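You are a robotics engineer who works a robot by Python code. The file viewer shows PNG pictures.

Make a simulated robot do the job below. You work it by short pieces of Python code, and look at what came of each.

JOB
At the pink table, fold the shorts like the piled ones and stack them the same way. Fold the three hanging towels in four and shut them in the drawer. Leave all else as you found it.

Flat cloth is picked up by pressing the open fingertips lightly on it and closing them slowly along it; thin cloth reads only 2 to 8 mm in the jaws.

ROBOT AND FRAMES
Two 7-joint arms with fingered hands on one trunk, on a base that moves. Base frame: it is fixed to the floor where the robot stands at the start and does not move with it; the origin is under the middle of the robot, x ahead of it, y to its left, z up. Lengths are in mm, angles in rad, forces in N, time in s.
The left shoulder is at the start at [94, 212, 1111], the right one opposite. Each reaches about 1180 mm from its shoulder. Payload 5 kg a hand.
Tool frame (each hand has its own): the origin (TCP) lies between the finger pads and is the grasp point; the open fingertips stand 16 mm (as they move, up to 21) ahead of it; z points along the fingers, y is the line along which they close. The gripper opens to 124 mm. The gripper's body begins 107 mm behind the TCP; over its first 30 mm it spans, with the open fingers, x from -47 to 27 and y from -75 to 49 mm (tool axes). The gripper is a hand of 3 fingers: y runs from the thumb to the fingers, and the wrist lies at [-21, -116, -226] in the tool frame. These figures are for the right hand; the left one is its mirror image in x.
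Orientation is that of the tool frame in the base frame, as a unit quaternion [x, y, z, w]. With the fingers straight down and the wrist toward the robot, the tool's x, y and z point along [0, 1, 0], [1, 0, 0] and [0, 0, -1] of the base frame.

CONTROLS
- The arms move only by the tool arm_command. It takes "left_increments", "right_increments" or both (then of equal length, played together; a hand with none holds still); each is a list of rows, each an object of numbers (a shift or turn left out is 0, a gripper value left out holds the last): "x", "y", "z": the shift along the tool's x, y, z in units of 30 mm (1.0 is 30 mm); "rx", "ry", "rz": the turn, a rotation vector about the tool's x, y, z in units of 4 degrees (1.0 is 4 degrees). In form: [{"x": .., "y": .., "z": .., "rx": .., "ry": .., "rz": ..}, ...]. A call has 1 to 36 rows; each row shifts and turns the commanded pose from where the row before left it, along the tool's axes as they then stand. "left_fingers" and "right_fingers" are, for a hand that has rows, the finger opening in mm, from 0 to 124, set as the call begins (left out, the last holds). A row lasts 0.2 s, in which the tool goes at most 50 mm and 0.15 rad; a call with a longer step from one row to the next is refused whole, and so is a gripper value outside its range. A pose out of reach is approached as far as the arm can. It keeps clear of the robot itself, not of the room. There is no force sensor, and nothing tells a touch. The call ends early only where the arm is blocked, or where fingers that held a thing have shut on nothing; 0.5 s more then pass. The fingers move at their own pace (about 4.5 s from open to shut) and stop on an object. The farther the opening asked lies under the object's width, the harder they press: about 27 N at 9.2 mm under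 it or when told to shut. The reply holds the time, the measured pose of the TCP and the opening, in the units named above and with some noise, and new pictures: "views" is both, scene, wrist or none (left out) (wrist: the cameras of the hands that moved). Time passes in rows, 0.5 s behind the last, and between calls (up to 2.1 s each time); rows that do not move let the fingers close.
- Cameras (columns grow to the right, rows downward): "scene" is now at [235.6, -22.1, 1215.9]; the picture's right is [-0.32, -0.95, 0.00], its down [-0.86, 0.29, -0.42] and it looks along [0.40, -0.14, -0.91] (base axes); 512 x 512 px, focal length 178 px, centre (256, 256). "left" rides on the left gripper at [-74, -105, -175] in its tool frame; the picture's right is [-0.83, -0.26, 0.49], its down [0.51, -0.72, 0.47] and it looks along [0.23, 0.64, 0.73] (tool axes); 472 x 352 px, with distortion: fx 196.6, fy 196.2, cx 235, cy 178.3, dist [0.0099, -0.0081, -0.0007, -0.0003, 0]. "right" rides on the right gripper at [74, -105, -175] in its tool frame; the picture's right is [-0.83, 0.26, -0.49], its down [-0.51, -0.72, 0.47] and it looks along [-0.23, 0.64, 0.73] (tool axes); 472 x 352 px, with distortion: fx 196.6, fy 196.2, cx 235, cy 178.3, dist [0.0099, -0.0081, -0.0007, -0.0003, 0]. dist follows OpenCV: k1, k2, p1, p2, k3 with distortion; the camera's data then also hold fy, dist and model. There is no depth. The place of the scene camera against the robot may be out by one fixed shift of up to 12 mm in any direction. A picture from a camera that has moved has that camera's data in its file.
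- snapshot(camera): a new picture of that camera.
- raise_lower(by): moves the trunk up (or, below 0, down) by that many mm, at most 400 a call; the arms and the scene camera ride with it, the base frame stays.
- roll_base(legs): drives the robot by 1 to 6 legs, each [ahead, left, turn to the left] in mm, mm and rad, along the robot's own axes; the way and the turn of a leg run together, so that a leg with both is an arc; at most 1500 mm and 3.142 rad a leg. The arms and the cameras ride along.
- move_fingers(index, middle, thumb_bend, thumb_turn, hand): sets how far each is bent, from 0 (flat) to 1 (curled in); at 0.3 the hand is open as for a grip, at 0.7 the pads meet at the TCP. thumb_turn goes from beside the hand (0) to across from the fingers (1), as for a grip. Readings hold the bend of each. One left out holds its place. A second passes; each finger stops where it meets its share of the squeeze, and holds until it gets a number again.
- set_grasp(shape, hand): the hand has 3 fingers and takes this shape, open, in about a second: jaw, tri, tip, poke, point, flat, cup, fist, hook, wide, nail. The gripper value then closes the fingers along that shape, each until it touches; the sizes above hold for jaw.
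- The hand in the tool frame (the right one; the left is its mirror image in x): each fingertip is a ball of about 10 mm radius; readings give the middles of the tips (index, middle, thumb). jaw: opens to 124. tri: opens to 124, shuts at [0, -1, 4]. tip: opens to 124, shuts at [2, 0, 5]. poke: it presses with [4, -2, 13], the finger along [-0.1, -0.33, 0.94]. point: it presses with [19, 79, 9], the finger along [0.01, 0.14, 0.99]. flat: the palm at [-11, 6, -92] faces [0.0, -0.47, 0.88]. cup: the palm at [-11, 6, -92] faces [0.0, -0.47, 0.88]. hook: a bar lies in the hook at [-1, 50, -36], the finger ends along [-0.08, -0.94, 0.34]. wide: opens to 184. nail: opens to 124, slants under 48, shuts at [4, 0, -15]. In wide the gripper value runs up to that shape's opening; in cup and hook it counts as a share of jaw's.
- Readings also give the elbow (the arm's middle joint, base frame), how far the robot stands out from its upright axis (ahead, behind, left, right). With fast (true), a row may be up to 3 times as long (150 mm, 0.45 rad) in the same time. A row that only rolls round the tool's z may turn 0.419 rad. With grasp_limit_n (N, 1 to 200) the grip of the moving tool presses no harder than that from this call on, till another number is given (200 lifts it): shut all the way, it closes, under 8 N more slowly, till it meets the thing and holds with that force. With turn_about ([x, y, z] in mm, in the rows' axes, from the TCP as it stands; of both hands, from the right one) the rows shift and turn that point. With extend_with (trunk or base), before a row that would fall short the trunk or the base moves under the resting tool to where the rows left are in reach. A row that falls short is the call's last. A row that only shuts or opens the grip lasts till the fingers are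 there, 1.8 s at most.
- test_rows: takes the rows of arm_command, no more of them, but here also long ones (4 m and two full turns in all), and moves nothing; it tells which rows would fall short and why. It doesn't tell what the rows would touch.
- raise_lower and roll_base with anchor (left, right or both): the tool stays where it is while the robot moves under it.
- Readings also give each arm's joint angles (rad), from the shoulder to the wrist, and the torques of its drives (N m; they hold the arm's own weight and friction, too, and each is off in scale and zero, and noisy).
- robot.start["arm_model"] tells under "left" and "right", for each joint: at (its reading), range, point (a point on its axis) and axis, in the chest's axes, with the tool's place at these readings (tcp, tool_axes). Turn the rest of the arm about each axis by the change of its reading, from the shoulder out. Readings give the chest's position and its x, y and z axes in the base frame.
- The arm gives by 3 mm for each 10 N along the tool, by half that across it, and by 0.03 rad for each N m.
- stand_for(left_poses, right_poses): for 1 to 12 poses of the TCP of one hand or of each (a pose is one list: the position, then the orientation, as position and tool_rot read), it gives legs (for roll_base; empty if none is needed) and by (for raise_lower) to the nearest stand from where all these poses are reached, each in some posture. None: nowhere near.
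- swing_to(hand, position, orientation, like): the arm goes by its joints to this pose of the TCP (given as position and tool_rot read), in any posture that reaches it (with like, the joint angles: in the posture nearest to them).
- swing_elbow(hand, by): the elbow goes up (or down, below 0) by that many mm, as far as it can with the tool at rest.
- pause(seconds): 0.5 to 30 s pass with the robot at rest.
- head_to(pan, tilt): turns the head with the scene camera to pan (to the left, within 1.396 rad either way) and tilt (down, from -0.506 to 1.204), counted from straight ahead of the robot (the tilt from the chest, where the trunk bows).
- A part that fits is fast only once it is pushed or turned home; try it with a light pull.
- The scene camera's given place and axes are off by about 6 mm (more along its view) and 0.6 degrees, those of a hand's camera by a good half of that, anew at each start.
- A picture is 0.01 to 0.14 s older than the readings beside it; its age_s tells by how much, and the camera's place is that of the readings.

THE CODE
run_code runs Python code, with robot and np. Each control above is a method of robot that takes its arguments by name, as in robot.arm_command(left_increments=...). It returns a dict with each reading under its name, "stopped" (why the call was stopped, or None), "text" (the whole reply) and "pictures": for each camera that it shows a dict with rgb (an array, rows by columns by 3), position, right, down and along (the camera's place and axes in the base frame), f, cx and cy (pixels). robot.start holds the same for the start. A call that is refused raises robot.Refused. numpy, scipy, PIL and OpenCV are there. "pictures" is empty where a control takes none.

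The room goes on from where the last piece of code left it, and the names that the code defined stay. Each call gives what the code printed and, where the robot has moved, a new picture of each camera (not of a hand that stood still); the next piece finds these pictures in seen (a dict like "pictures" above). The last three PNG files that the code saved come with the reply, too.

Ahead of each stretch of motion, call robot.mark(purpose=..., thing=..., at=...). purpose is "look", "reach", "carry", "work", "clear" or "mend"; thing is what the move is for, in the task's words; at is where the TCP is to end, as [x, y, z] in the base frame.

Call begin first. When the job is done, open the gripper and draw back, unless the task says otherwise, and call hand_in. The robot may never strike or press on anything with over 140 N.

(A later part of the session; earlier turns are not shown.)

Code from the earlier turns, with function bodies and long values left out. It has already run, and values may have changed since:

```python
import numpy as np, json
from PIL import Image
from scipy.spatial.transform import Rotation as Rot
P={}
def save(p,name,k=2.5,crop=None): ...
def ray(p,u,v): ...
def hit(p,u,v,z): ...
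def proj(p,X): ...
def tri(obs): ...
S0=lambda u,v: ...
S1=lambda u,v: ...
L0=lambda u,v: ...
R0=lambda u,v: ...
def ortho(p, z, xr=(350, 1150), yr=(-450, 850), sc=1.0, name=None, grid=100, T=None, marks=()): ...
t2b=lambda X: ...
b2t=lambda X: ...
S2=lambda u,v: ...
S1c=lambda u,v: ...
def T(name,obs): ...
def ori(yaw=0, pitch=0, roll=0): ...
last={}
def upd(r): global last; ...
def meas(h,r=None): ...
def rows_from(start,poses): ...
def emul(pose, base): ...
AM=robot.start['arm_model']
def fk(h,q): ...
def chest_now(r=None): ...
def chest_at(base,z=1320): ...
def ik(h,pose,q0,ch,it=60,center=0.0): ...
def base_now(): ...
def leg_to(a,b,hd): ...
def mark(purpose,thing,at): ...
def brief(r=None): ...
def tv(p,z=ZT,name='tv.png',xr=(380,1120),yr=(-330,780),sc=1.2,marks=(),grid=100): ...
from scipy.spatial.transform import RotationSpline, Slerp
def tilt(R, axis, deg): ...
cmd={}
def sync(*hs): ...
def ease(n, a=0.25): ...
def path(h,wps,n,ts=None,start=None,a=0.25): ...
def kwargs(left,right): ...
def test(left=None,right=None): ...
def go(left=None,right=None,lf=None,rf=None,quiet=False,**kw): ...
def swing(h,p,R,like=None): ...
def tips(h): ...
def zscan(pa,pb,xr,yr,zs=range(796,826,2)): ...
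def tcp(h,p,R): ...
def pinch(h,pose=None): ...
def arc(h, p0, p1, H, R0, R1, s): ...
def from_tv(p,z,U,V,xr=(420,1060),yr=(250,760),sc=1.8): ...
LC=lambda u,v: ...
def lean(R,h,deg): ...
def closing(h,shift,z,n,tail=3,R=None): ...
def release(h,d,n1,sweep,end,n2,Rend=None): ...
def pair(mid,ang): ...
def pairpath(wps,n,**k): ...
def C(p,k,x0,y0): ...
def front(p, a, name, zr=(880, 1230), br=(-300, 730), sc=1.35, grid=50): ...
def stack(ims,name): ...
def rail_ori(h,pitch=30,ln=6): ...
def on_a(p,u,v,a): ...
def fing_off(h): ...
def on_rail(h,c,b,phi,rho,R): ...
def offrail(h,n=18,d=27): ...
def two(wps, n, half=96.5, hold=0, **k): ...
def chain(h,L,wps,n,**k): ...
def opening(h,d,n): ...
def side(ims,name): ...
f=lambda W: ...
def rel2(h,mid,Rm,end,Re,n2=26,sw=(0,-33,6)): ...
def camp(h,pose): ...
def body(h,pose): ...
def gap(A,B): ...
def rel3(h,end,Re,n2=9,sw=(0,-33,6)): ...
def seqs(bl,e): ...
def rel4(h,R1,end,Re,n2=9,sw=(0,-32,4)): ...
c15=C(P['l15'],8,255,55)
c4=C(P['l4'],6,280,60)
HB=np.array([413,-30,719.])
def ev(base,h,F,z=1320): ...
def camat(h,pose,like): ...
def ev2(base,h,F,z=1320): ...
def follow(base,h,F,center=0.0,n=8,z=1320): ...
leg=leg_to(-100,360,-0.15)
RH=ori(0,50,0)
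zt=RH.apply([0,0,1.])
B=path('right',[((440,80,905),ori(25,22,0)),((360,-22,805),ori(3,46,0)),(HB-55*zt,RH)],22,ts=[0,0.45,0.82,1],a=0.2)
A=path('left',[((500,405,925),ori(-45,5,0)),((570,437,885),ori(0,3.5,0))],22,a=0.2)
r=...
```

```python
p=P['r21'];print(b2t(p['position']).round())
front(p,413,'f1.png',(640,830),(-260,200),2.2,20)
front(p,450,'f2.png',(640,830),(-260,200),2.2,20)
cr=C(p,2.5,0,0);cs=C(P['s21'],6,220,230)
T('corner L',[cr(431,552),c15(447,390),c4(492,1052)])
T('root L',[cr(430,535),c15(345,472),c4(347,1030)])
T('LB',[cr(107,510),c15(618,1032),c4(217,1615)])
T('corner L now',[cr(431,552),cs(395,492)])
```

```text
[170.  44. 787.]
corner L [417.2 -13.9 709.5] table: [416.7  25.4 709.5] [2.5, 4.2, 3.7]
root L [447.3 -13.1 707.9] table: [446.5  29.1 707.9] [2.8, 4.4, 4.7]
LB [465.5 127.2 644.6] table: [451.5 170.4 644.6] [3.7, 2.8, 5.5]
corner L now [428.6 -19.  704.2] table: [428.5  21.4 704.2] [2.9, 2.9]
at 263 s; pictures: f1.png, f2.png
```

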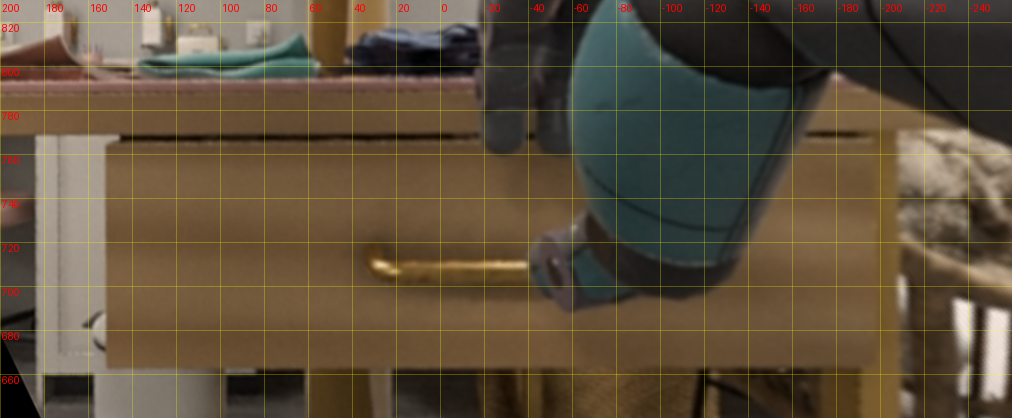

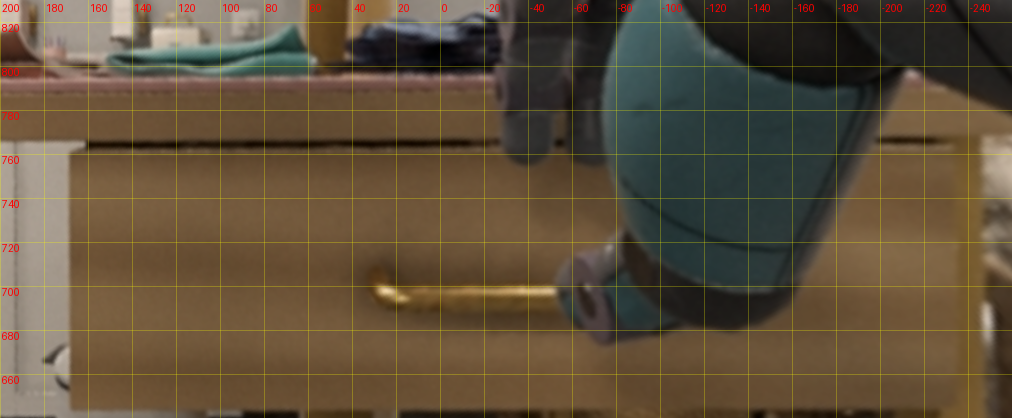

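```python
from PIL import ImageDraw
p=P['r21'];k=8;x0,y0=150,160
im=Image.fromarray(p['rgb']).crop((x0,y0,x0+130,y0+120)).resize((130*k,120*k),Image.LANCZOS);d=ImageDraw.Draw(im)
pos,R=meas('right')
def dr(X,col,rad=None):
    u,v=np.ravel(proj(p,t2b(np.array(X,float))))[:2];u=(u+0.5-x0)*k;v=(v+0.5-y0)*k
    rr=4 if rad is None else rad/np.linalg.norm(t2b(np.array(X,float))-p['position'])*196*k
    d.ellipse((u-rr,v-rr,u+rr,v+rr),outline=col)
for t in last['right_fingertips']: dr(pos+R.apply(t),'red',10)
for b in (20,0,-20,-40): dr((413,b,706),'cyan',5);dr((413,b,719),'lime')
dr((448,29,705),'cyan',5)
im.save('z.png')
```

```text
at 263 s; pictures: z.png
```

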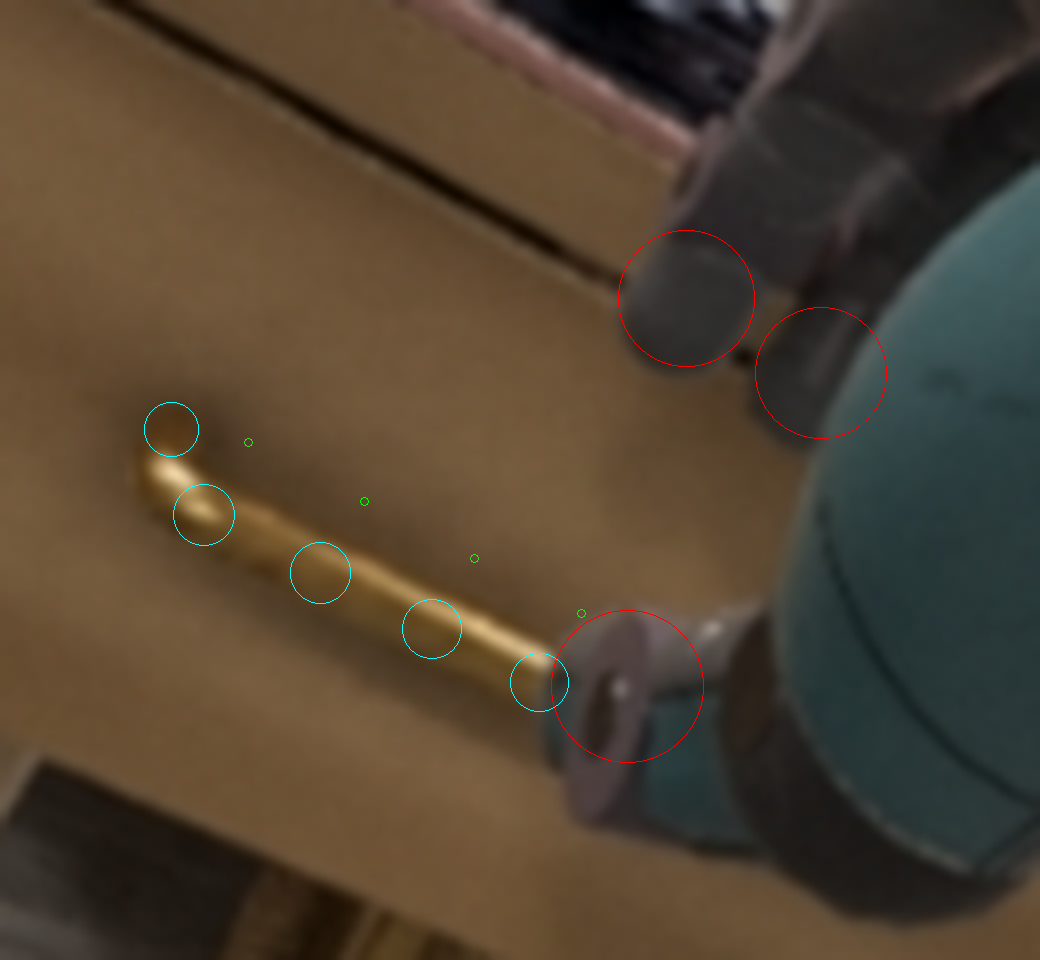

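```python
HB=np.array([415,-28,708.]);RH=ori(0,55,0);zt=RH.apply([0,0,1.])
mark('reach','drawer',HB)
B=path('right',[(HB-28*zt,RH),(HB,RH)],8)
r=go(None,B,rf=31,views='wrist')
save(r['pictures']['right'],'r0.png',5,(150,150,300,290))
r=go(None,[cmd['right']]*5,rf=0,views='both')
save(r['pictures']['right'],'r.png',5,(150,150,300,290))
print(b2t(r['right_elbow']).round(),r['right_joint torques'])
```

```text
right at [414.1 -27.6 707.3] err [-0.9  0.4 -0.7] rot err [-0.1  0.1 -0.1] w 30.6 tips [[7.7, 25.4, 4.8], [-15.1, 24.7, 4.6], [-0.4, -25.6, 3.8]] tq [15.51, 22.97, 8.7, 8.12]
right at [415.  -27.8 707.9] err [-0.   0.2 -0.1] rot err [-0.1  0.  -0. ] w 5.8 tips [[8.0, 11.0, 5.1], [-16.3, 12.7, 4.0], [0.4, -11.9, 2.7]] tq [13.19, 23.24, 6.88, 7.09]
[ -48. -264. 1067.] [13.19, 23.24, 6.88, 7.09, -0.61, -1.46, -0.18]
at 267 s; pictures: scene, right, r0.png, r.png
```

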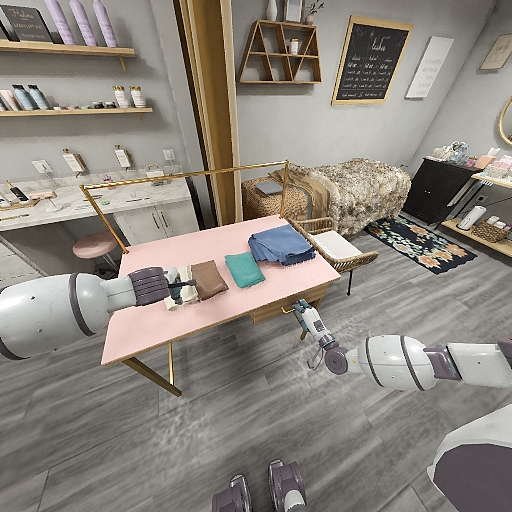

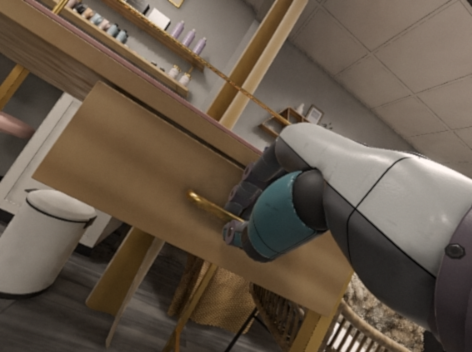

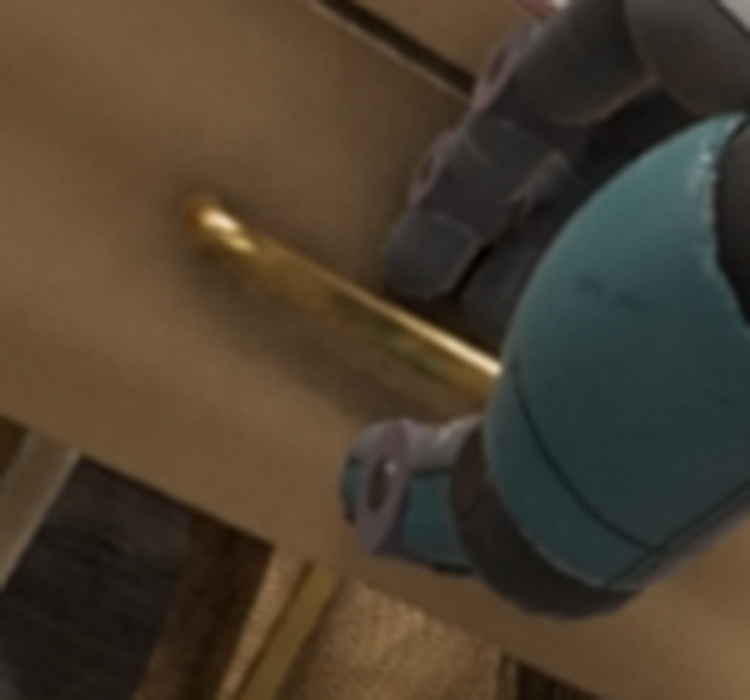

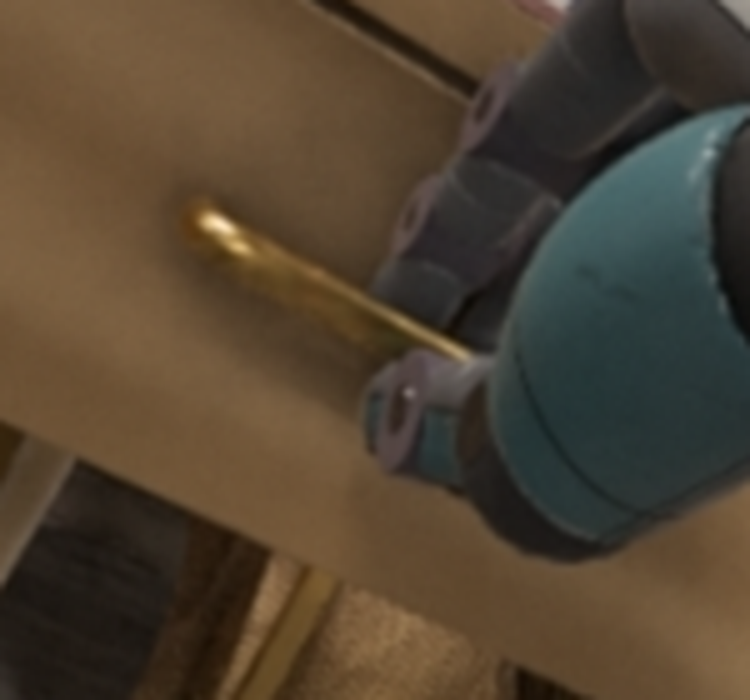

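```python
mark('work','drawer',HB-[200,0,0])
B=path('right',[(HB-[200,0,0],RH)],18,a=0.3)
if test(None,B):
    r=go(None,B,views='both')
    P['s22']=r['pictures']['scene'];P['r22']=r['pictures']['right']
    print(b2t(r['right_elbow']).round(),r['right_joint torques'])
    save(P['s22'],'s2.png',6,(220,250,380,390));save(P['r22'],'r.png',2)
```

```text
right_increments 18 max step 15.4 max turn 0.0
every row is in reach
right at [214.9 -26.1 708.1] err [-0.1  1.9  0.1] rot err [-0.1  0.1  0.2] w 5.4 tips [[8.0, 11.0, 5.1], [-15.0, 11.7, 4.7], [1.2, -12.3, 2.7]] tq [4.24, 29.71, 2.21, 6.45]
[-122. -286. 1107.] [4.24, 29.71, 2.21, 6.45, -0.36, -2.28, -0.29]
at 271 s; pictures: scene, right, s2.png, r.png
```

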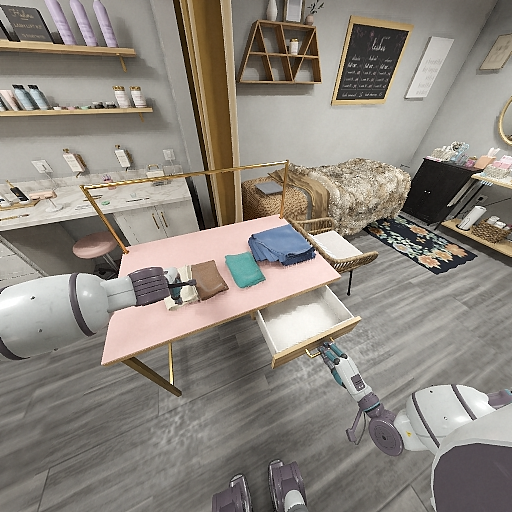

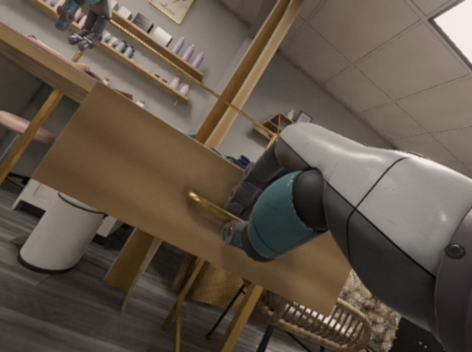

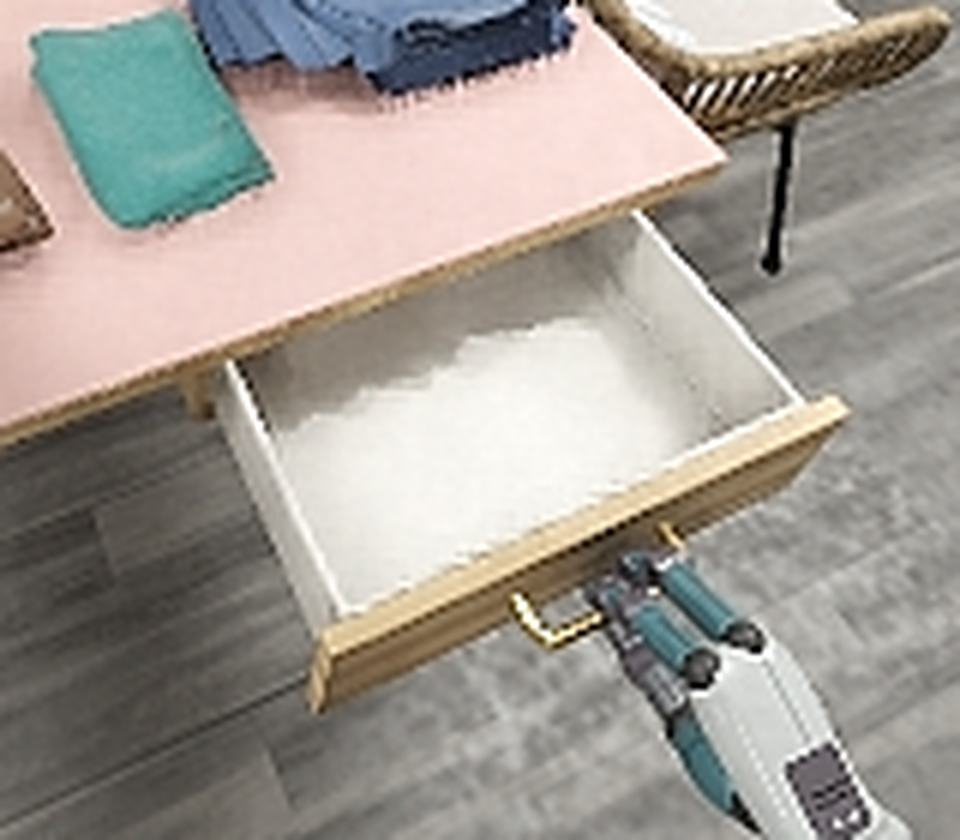

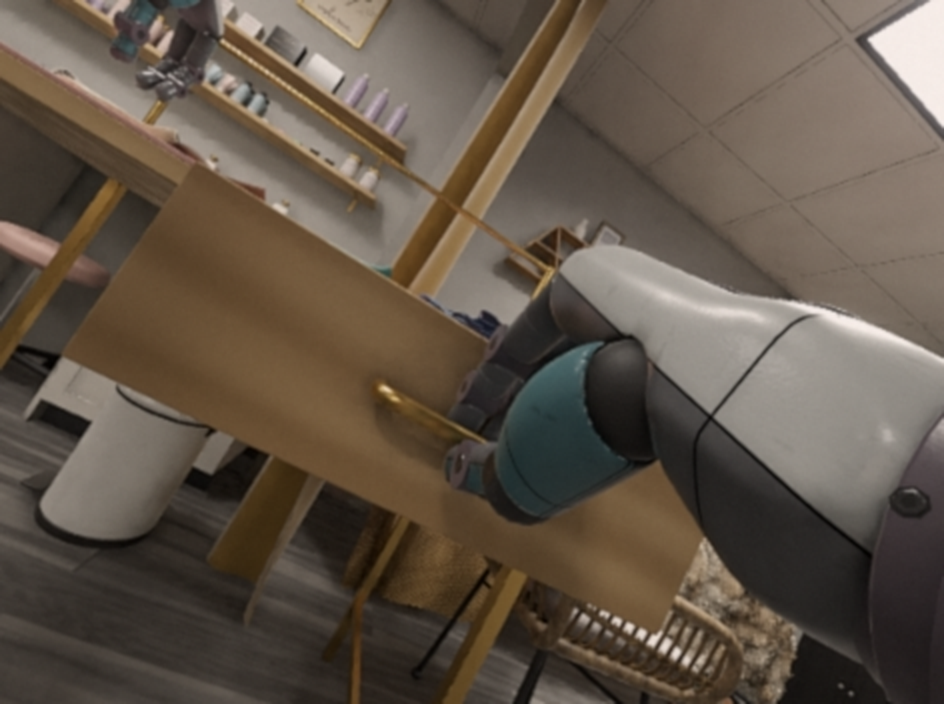

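```python
mark('work','drawer',HB+[-245,2.5,0])
r=go(None,path('right',[(HB+[-245,2.5,0],RH)],6,a=0.3),views='scene')
P['s23']=r['pictures']['scene'];print(r['right_joint torques'])
save(P['s23'],'s2.png',6,(220,250,380,390))
tv(P['s23'],760,'t1.png',(100,600),(-300,250),1.6,grid=50)
tv(P['s23'],660,'t2.png',(100,600),(-300,250),1.6,grid=50)
```

```text
right at [170.  -25.4 707.8] err [ 0.   0.1 -0.2] rot err [-0.1  0.1  0.2] w 5.4 tips [[8.0, 11.0, 5.1], [-15.0, 11.7, 4.7], [0.4, -11.7, 2.8]] tq [1.53, 27.9, 1.07, 7.32]
[1.53, 27.9, 1.07, 7.32, -0.77, -1.79, -0.13]
at 273 s; pictures: scene, right, s2.png, t1.png, t2.png
```

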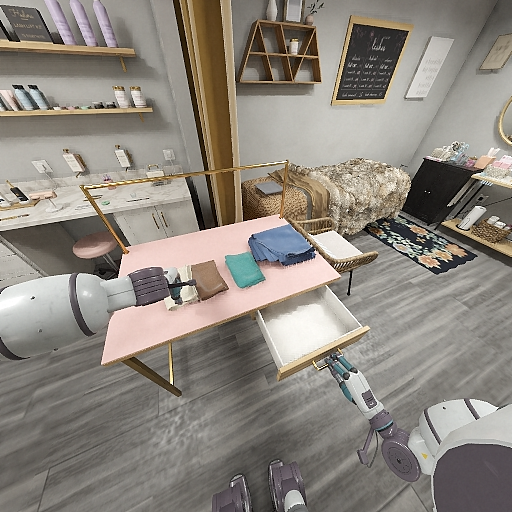

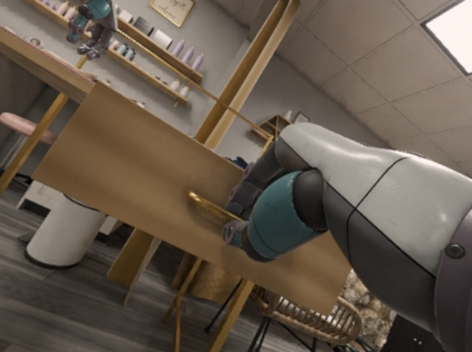

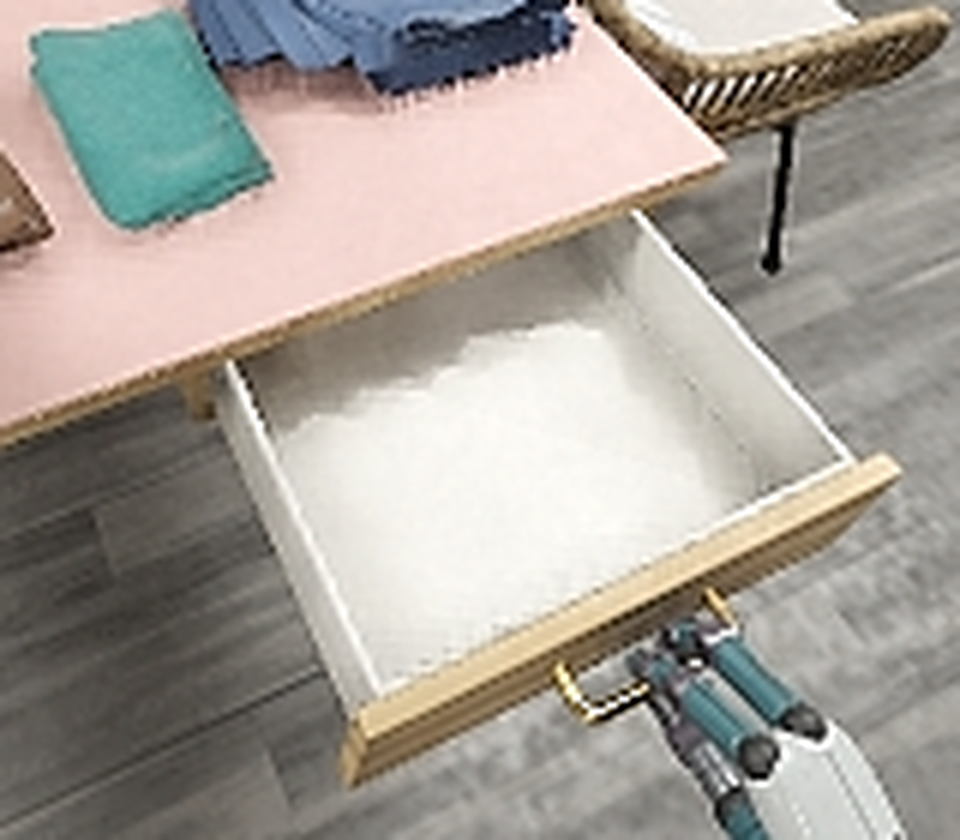

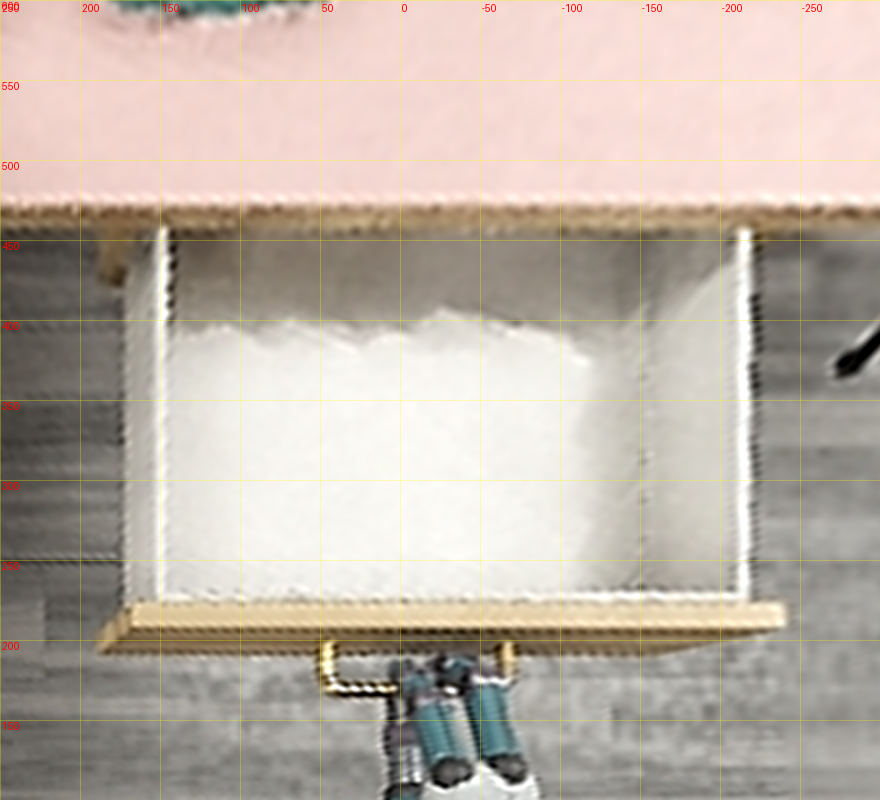

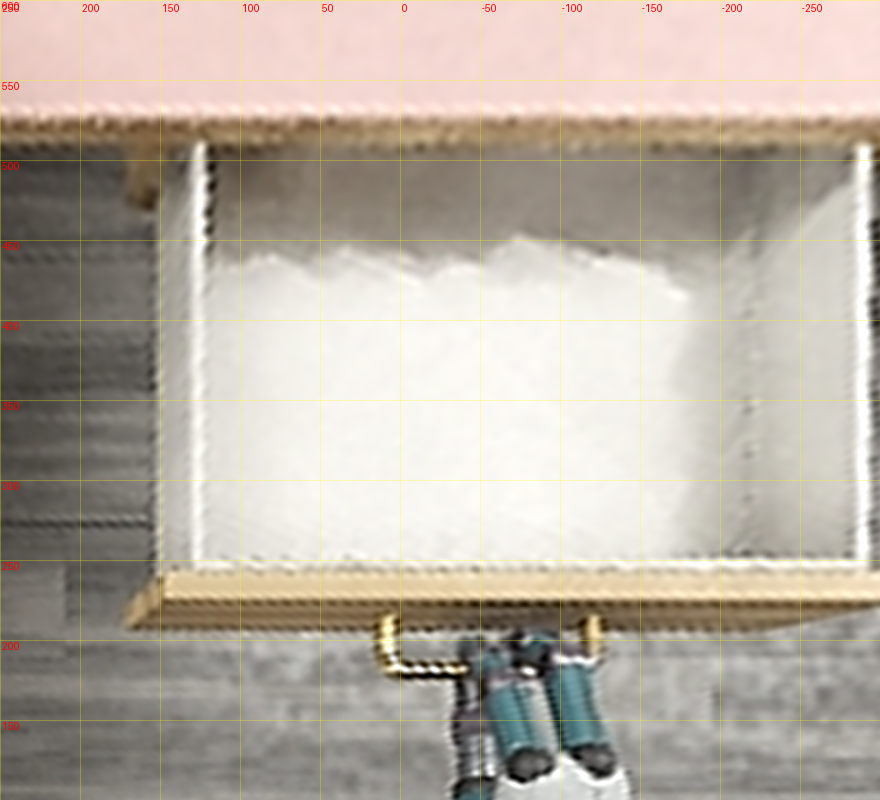

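```python
mark('work','drawer',HB+[-290,3,0])
r=go(None,path('right',[(HB+[-290,3,0],RH)],7,a=0.3),views='scene')
P['s24']=r['pictures']['scene'];print(r['right_joint torques'],b2t(r['right_elbow']).round())
tv(P['s24'],665,'t2.png',(100,600),(-300,250),1.6,grid=50)
tv(P['s24'],815,'t1.png',(480,950),(-300,620),1.2,grid=50)
tv(P['l21'],812,'t3.png',(480,850),(180,580),2.2,grid=25)
```

```text
right at [125.5 -24.6 708. ] err [0.5 0.4 0. ] rot err [-0.2  0.   0.1] w 5.4 tips [[8.0, 11.0, 5.1], [-15.9, 11.8, 4.4], [0.4, -11.7, 2.8]] tq [-1.92, 27.68, -1.57, 7.01]
[-1.92, 27.68, -1.57, 7.01, -0.84, -1.62, -0.28] [-149. -285. 1115.]
at 275 s; pictures: scene, right, t2.png, t1.png, t3.png
```

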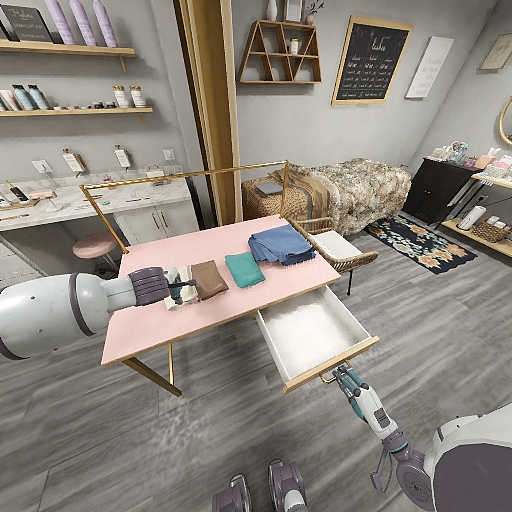

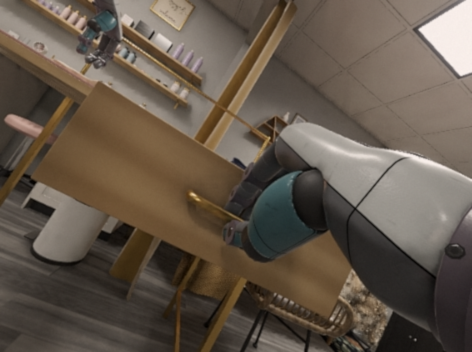

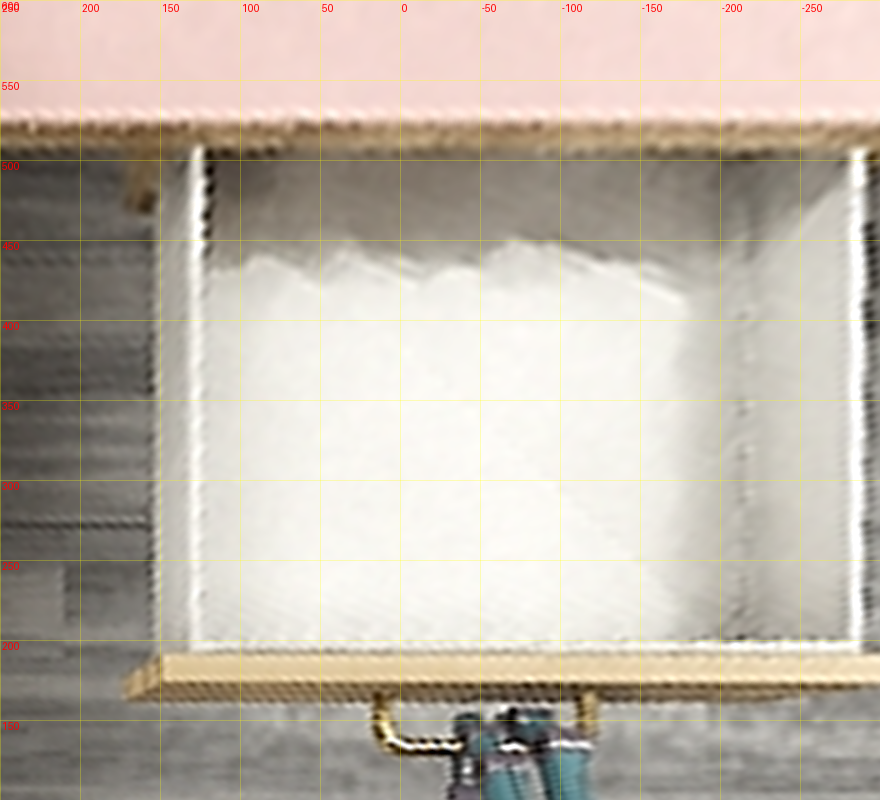

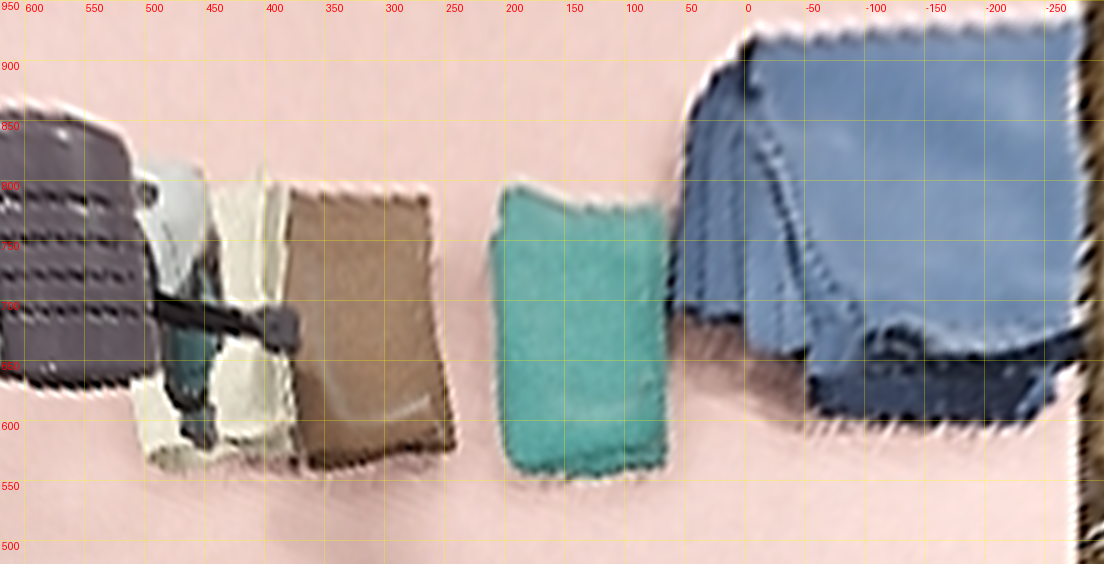

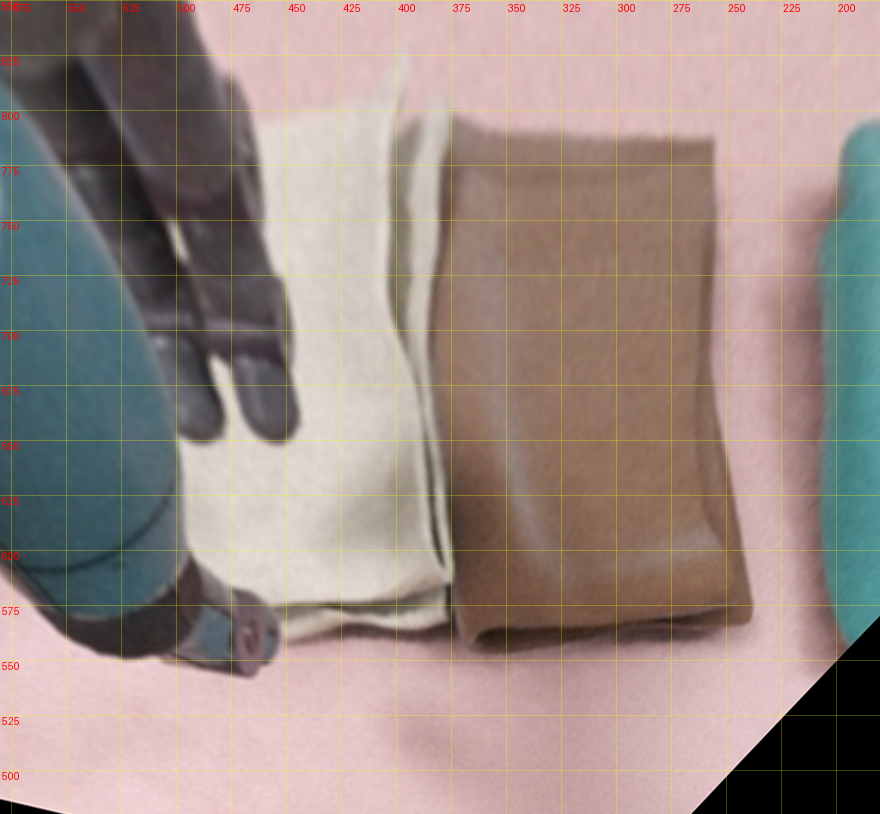

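```python
FL=f([((578,437,820),ori(0,3.5)),((600,437,900),ori(0,10)),((680,437,1000),ori(0,15)),((690,430,1050),ori(0,15)),((560,200,1050),ori(0,12)),((425,60,1040),ori(0,10)),((425,60,950),ori(0,10)),((420,60,860),ori(0,10)),((330,60,760),ori(0,0)),((245,60,690),ori(0,-10)),((245,60,830),ori(0,-10))])
FR=f([((88,-25,735),RH),((110,-20,815),ori(0,50)),((350,50,860),ori(0,25)),((570,133,872),ori(0,-2.5)),((575,133,816),ori(0,-2.5)),((600,133,900),ori(0,10)),((680,133,1000),ori(0,15)),((690,130,1050),ori(0,15)),((560,0,1060),ori(0,12)),((425,-125,1040),ori(0,10)),((425,-125,950),ori(0,10)),((420,-125,860),ori(0,10)),((330,-125,760),ori(0,0)),((245,-125,690),ori(0,-10)),((245,-125,830),ori(0,-10))])
test(FL,None);test(None,FR)
print(follow(base_now(),'left',FL));print(follow(base_now(),'right',FR))
```

```text
left_increments 11 max step 264.2 max turn 0.175
every row is in reach
right_increments 15 max step 254.0 max turn 0.48
every row is in reach
0/0.50j3[327, 862, 1176] 0/0.42j3[328, 873, 1204] 0/0.51j3[344, 865, 1246] 0/0.51j3[352, 860, 1268] 0/0.30j5[443, 662, 1247] 0/0.05j5[443, 489, 1220] 0/0.13j5[432, 494, 1176] 0/0.22j5[417, 492, 1132] 0/0.28j5[380, 485, 1063] 0/0.35j5[343, 481, 1012] 0/0.13j5[376, 474, 1060]
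0/0.40j5[-154, -296, 1135] 0/0.31j3[-149, -321, 1215] 0/0.09j3[-72, -318, 1181] 0/0.59j3[168, -217, 1117] 0/0.66j3[165, -206, 1094] 0/0.54j3[156, -222, 1111] 0/0.64j3[203, -205, 1144] 0/0.65j3[215, -205, 1167] 0/0.39j3[62, -305, 1217] 0/0.26j3[-123, -334, 1315] 0/0.32j3[-104, -335, 1292] 0/0.40j3[-84, -333, 1259] 0/0.43j3[-91, -332, 1248] 0/0.46j3[-94, -330, 1237] 0/0.24j3[-145, -332, 1323]
at 275 s; pictures: scene
```

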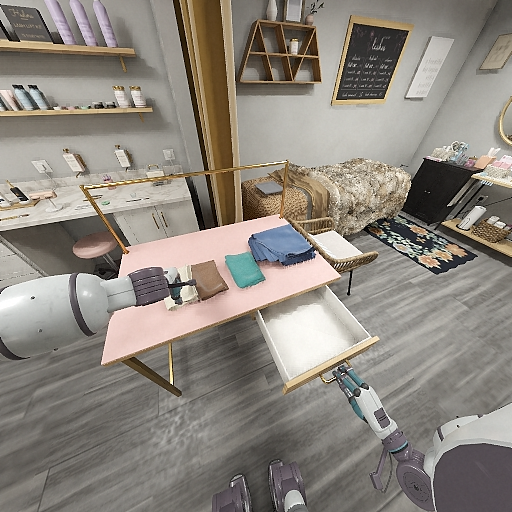

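```python
p0=cmd['right'][0]
B=[cmd['right']]*3+path('right',[(p0-38*zt,RH),((112,-28,812),ori(0,52)),((220,-25,850),ori(0,42)),((400,30,865),ori(0,20)),((572,133,868),ori(0,-2.5))],28,a=0.15)
if test(None,B):
    mark('reach','teal towel',(572,133,868))
    r=go(None,B,rf=46,views='both')
    P['r25']=r['pictures']['right'];P['s25']=r['pictures']['scene']
    save(P['r25'],'r.png',2);tv(P['r25'],812,'t3.png',(480,850),(0,400),2.2,grid=25)
    tv(P['s25'],760,'t1.png',(100,850),(-300,400),1.2,grid=50)
```

```text
right_increments 31 max step 30.4 max turn 0.055
every row is in reach
right at [571.5 133.6 867.7] err [-0.5  0.6 -0.3] rot err [0.2 0.3 0. ] w 46.2 tips [[9.1, 32.1, 5.1], [-16.4, 33.0, 4.1], [-0.2, -33.3, 3.1]] tq [34.44, 6.46, 15.23, 6.45]
at 283 s; pictures: scene, right, r.png, t3.png, t1.png
```

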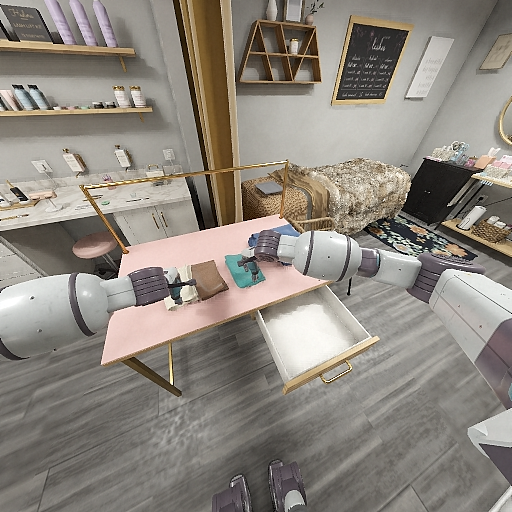

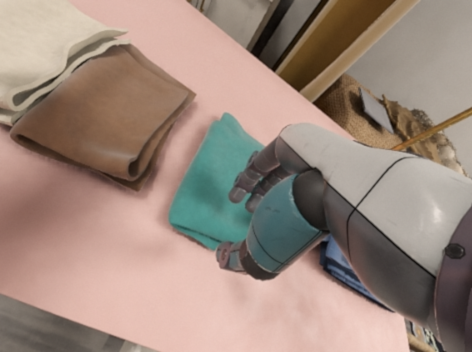

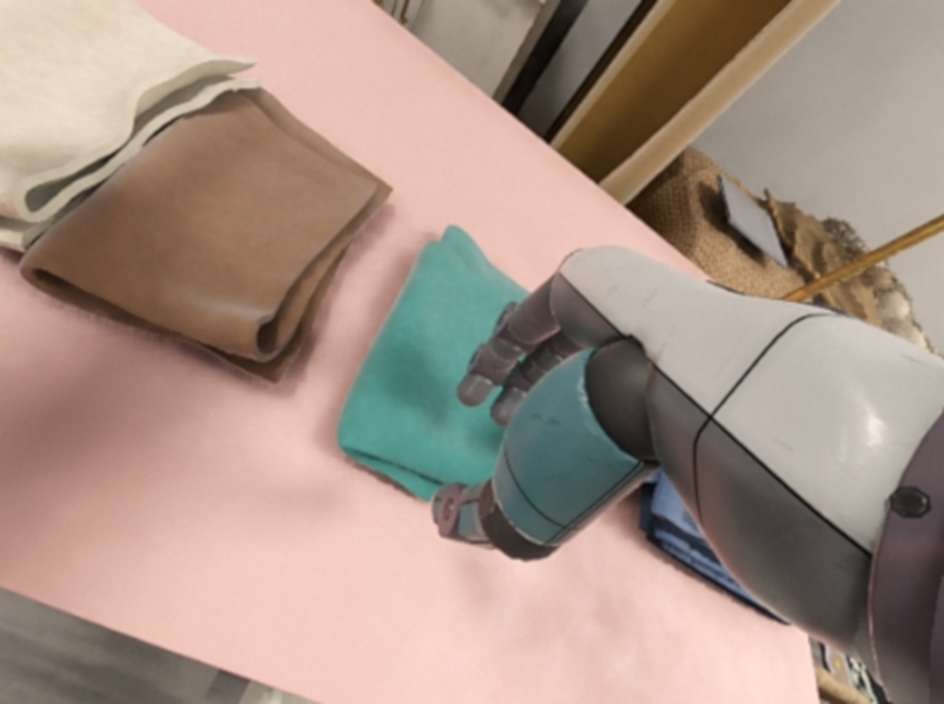

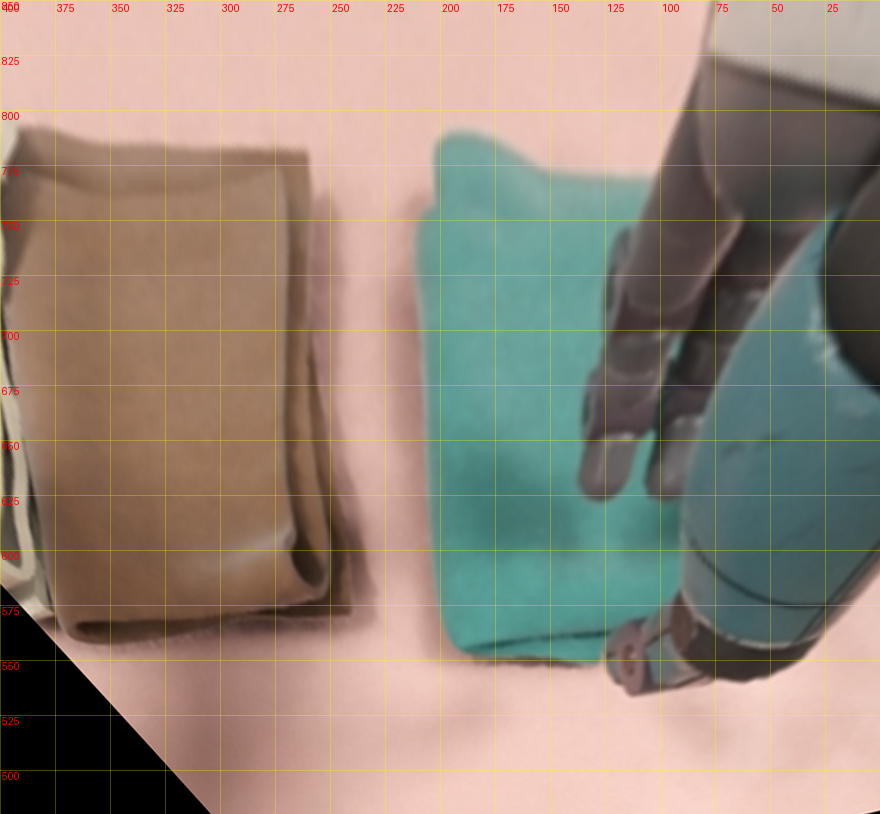

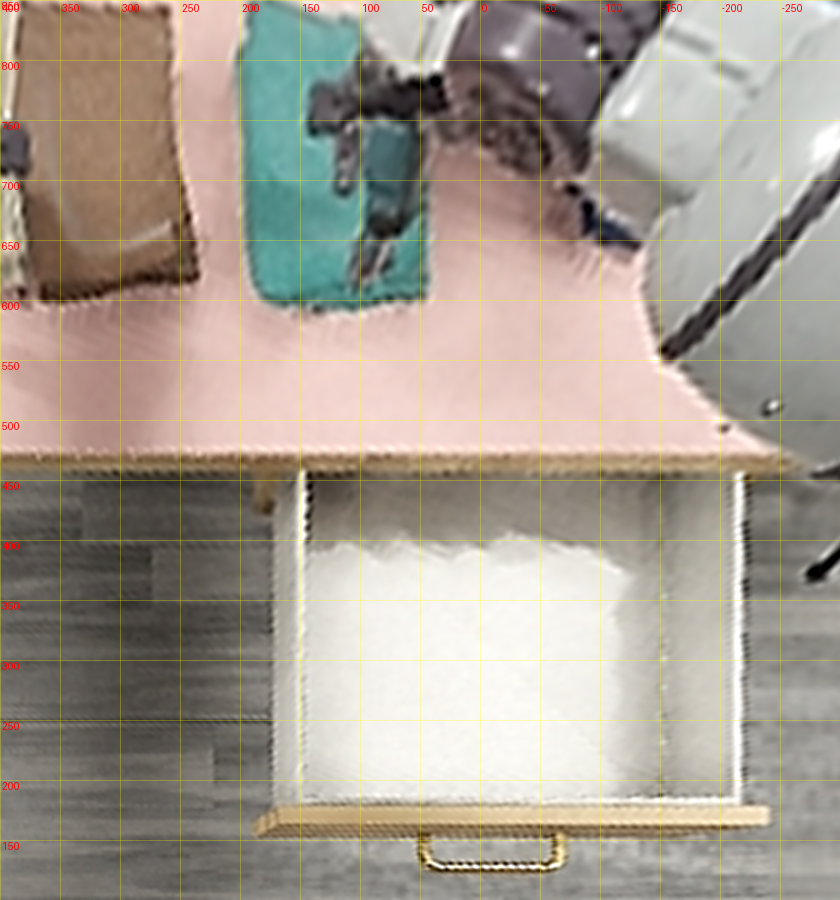

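```python
def endpinch(h,a_edge,b,z,yaw=0,op=40):
    D=Rot.from_euler('z',yaw,degrees=True);u=D.apply([1,0,0.])
    e=np.array([a_edge,b,z]);R0=ori(yaw,9);R1=ori(yaw,19)
    p0=e+17*u;p1=e+35*u-[0,0,0.5]
    down=path(h,[(p0,R0)],7)
    sl=Slerp([0,1],Rot.concatenate([R0,R1]))
    cl=[(p0+(p1-p0)*i/7,sl(i/7)) for i in range(1,8)];cl+=[cl[-1]]*3
    return down,cl
dn,cl=endpinch('right',549,136,819.5)
mark('reach','teal towel',cl[-1][0])
go(None,dn,rf=40)
r=go(None,cl,rf=0,views='both')
save(r['pictures']['right'],'r.png',4,(130,130,330,300));save(r['pictures']['scene'],'s.png',8,(200,220,300,310))
r2=robot.snapshot(camera='left');save(r2['pictures']['left'],'l.png',2)
```

```text
right at [566.4 135.6 821.5] err [ 0.4 -0.4  2. ] rot err [-0.1 -0.3  0. ] w 40.5 tips [[8.8, 29.1, 5.0], [-15.6, 29.3, 4.8], [-0.4, -30.9, 4.3]] tq [28.07, 8.71, 13.07, 6.68]
right at [583.  136.6 822.1] err [-1.   0.6  3.1] rot err [-0.3 -0.1  0.1] w 2.4 tips [[4.3, 10.3, 4.4], [-14.4, 7.7, 4.8], [-2.8, -15.5, 2.6]] tq [25.91, 9.6, 11.05, 6.57]
at 287 s; pictures: scene, right, r.png, s.png, l.png
```

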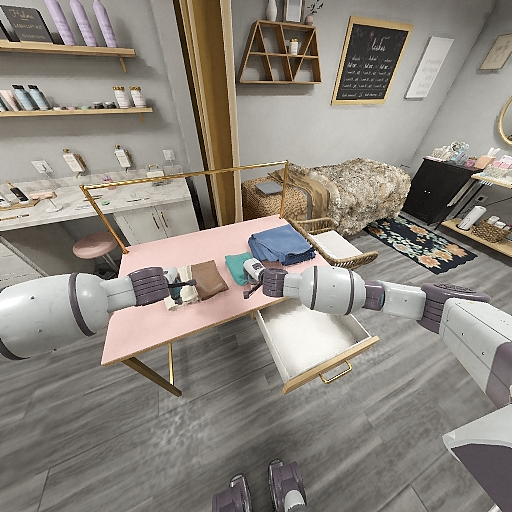

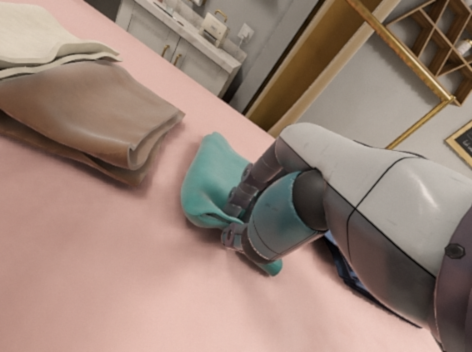

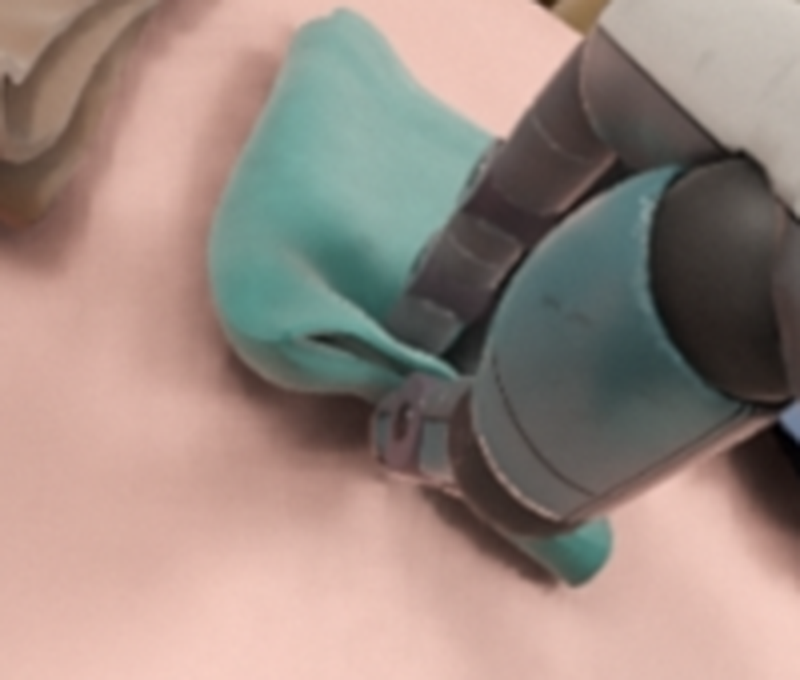

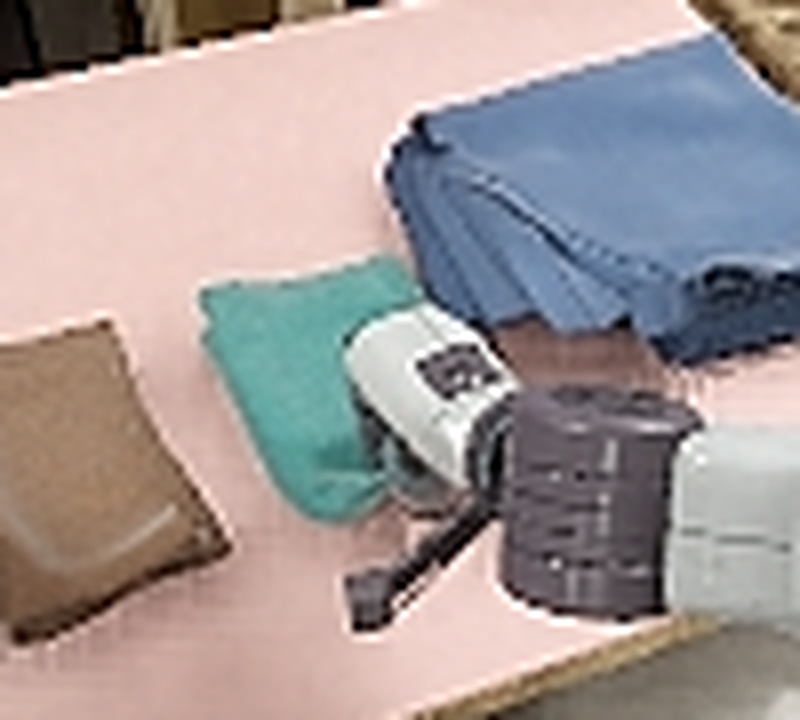

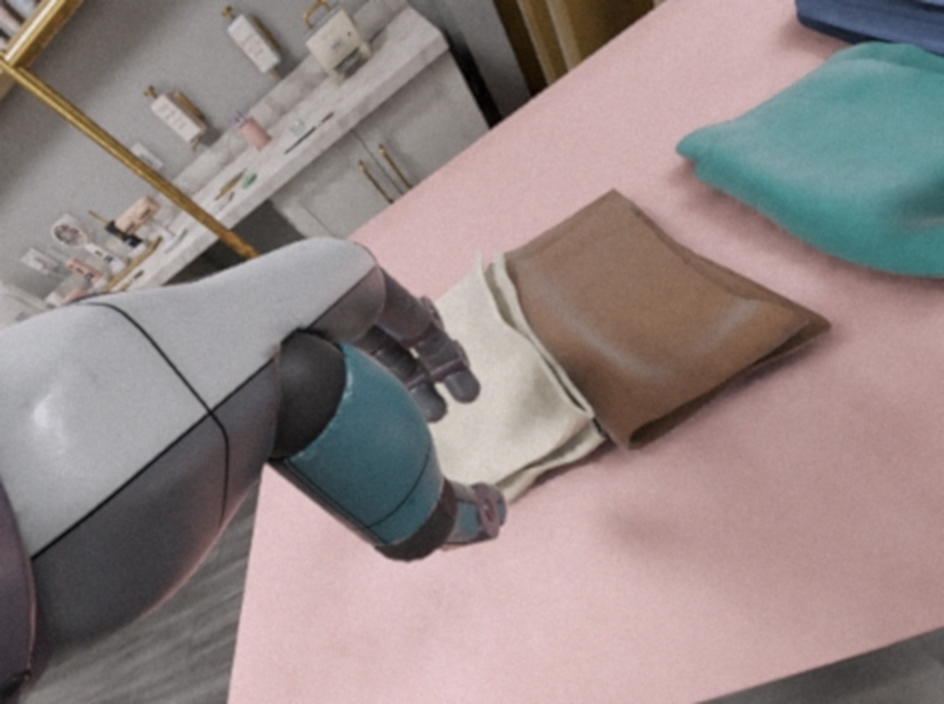

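```python
B=path('right',[((612,141,895),ori(0,18)),((622,143,980),ori(0,16)),((575,138,1045),ori(0,14))],16,a=0.2)
if test(None,B):
    mark('carry','teal towel',(575,138,1045))
    r=go(None,B,views='both')
    P['r26']=r['pictures']['right'];P['s26']=r['pictures']['scene']
    save(r['pictures']['right'],'r.png',2);save(r['pictures']['scene'],'s.png',6,(170,170,320,320))
    r2=robot.snapshot(camera='left');P['l26']=r2['pictures']['left'];save(P['l26'],'l.png',2)
```

```text
right_increments 16 max step 19.7 max turn 0.008
every row is in reach
right at [ 574.8  138.3 1045. ] err [-0.2  0.3  0. ] rot err [ 0.2  0.  -0.1] w 0.0 tips [[10.0, 6.5, 5.5], [-15.3, 5.0, 4.8], [-2.6, -14.9, 4.0]] tq [33.27, 5.25, 15.57, 3.62]
at 292 s; pictures: scene, right, r.png, s.png, l.png
```

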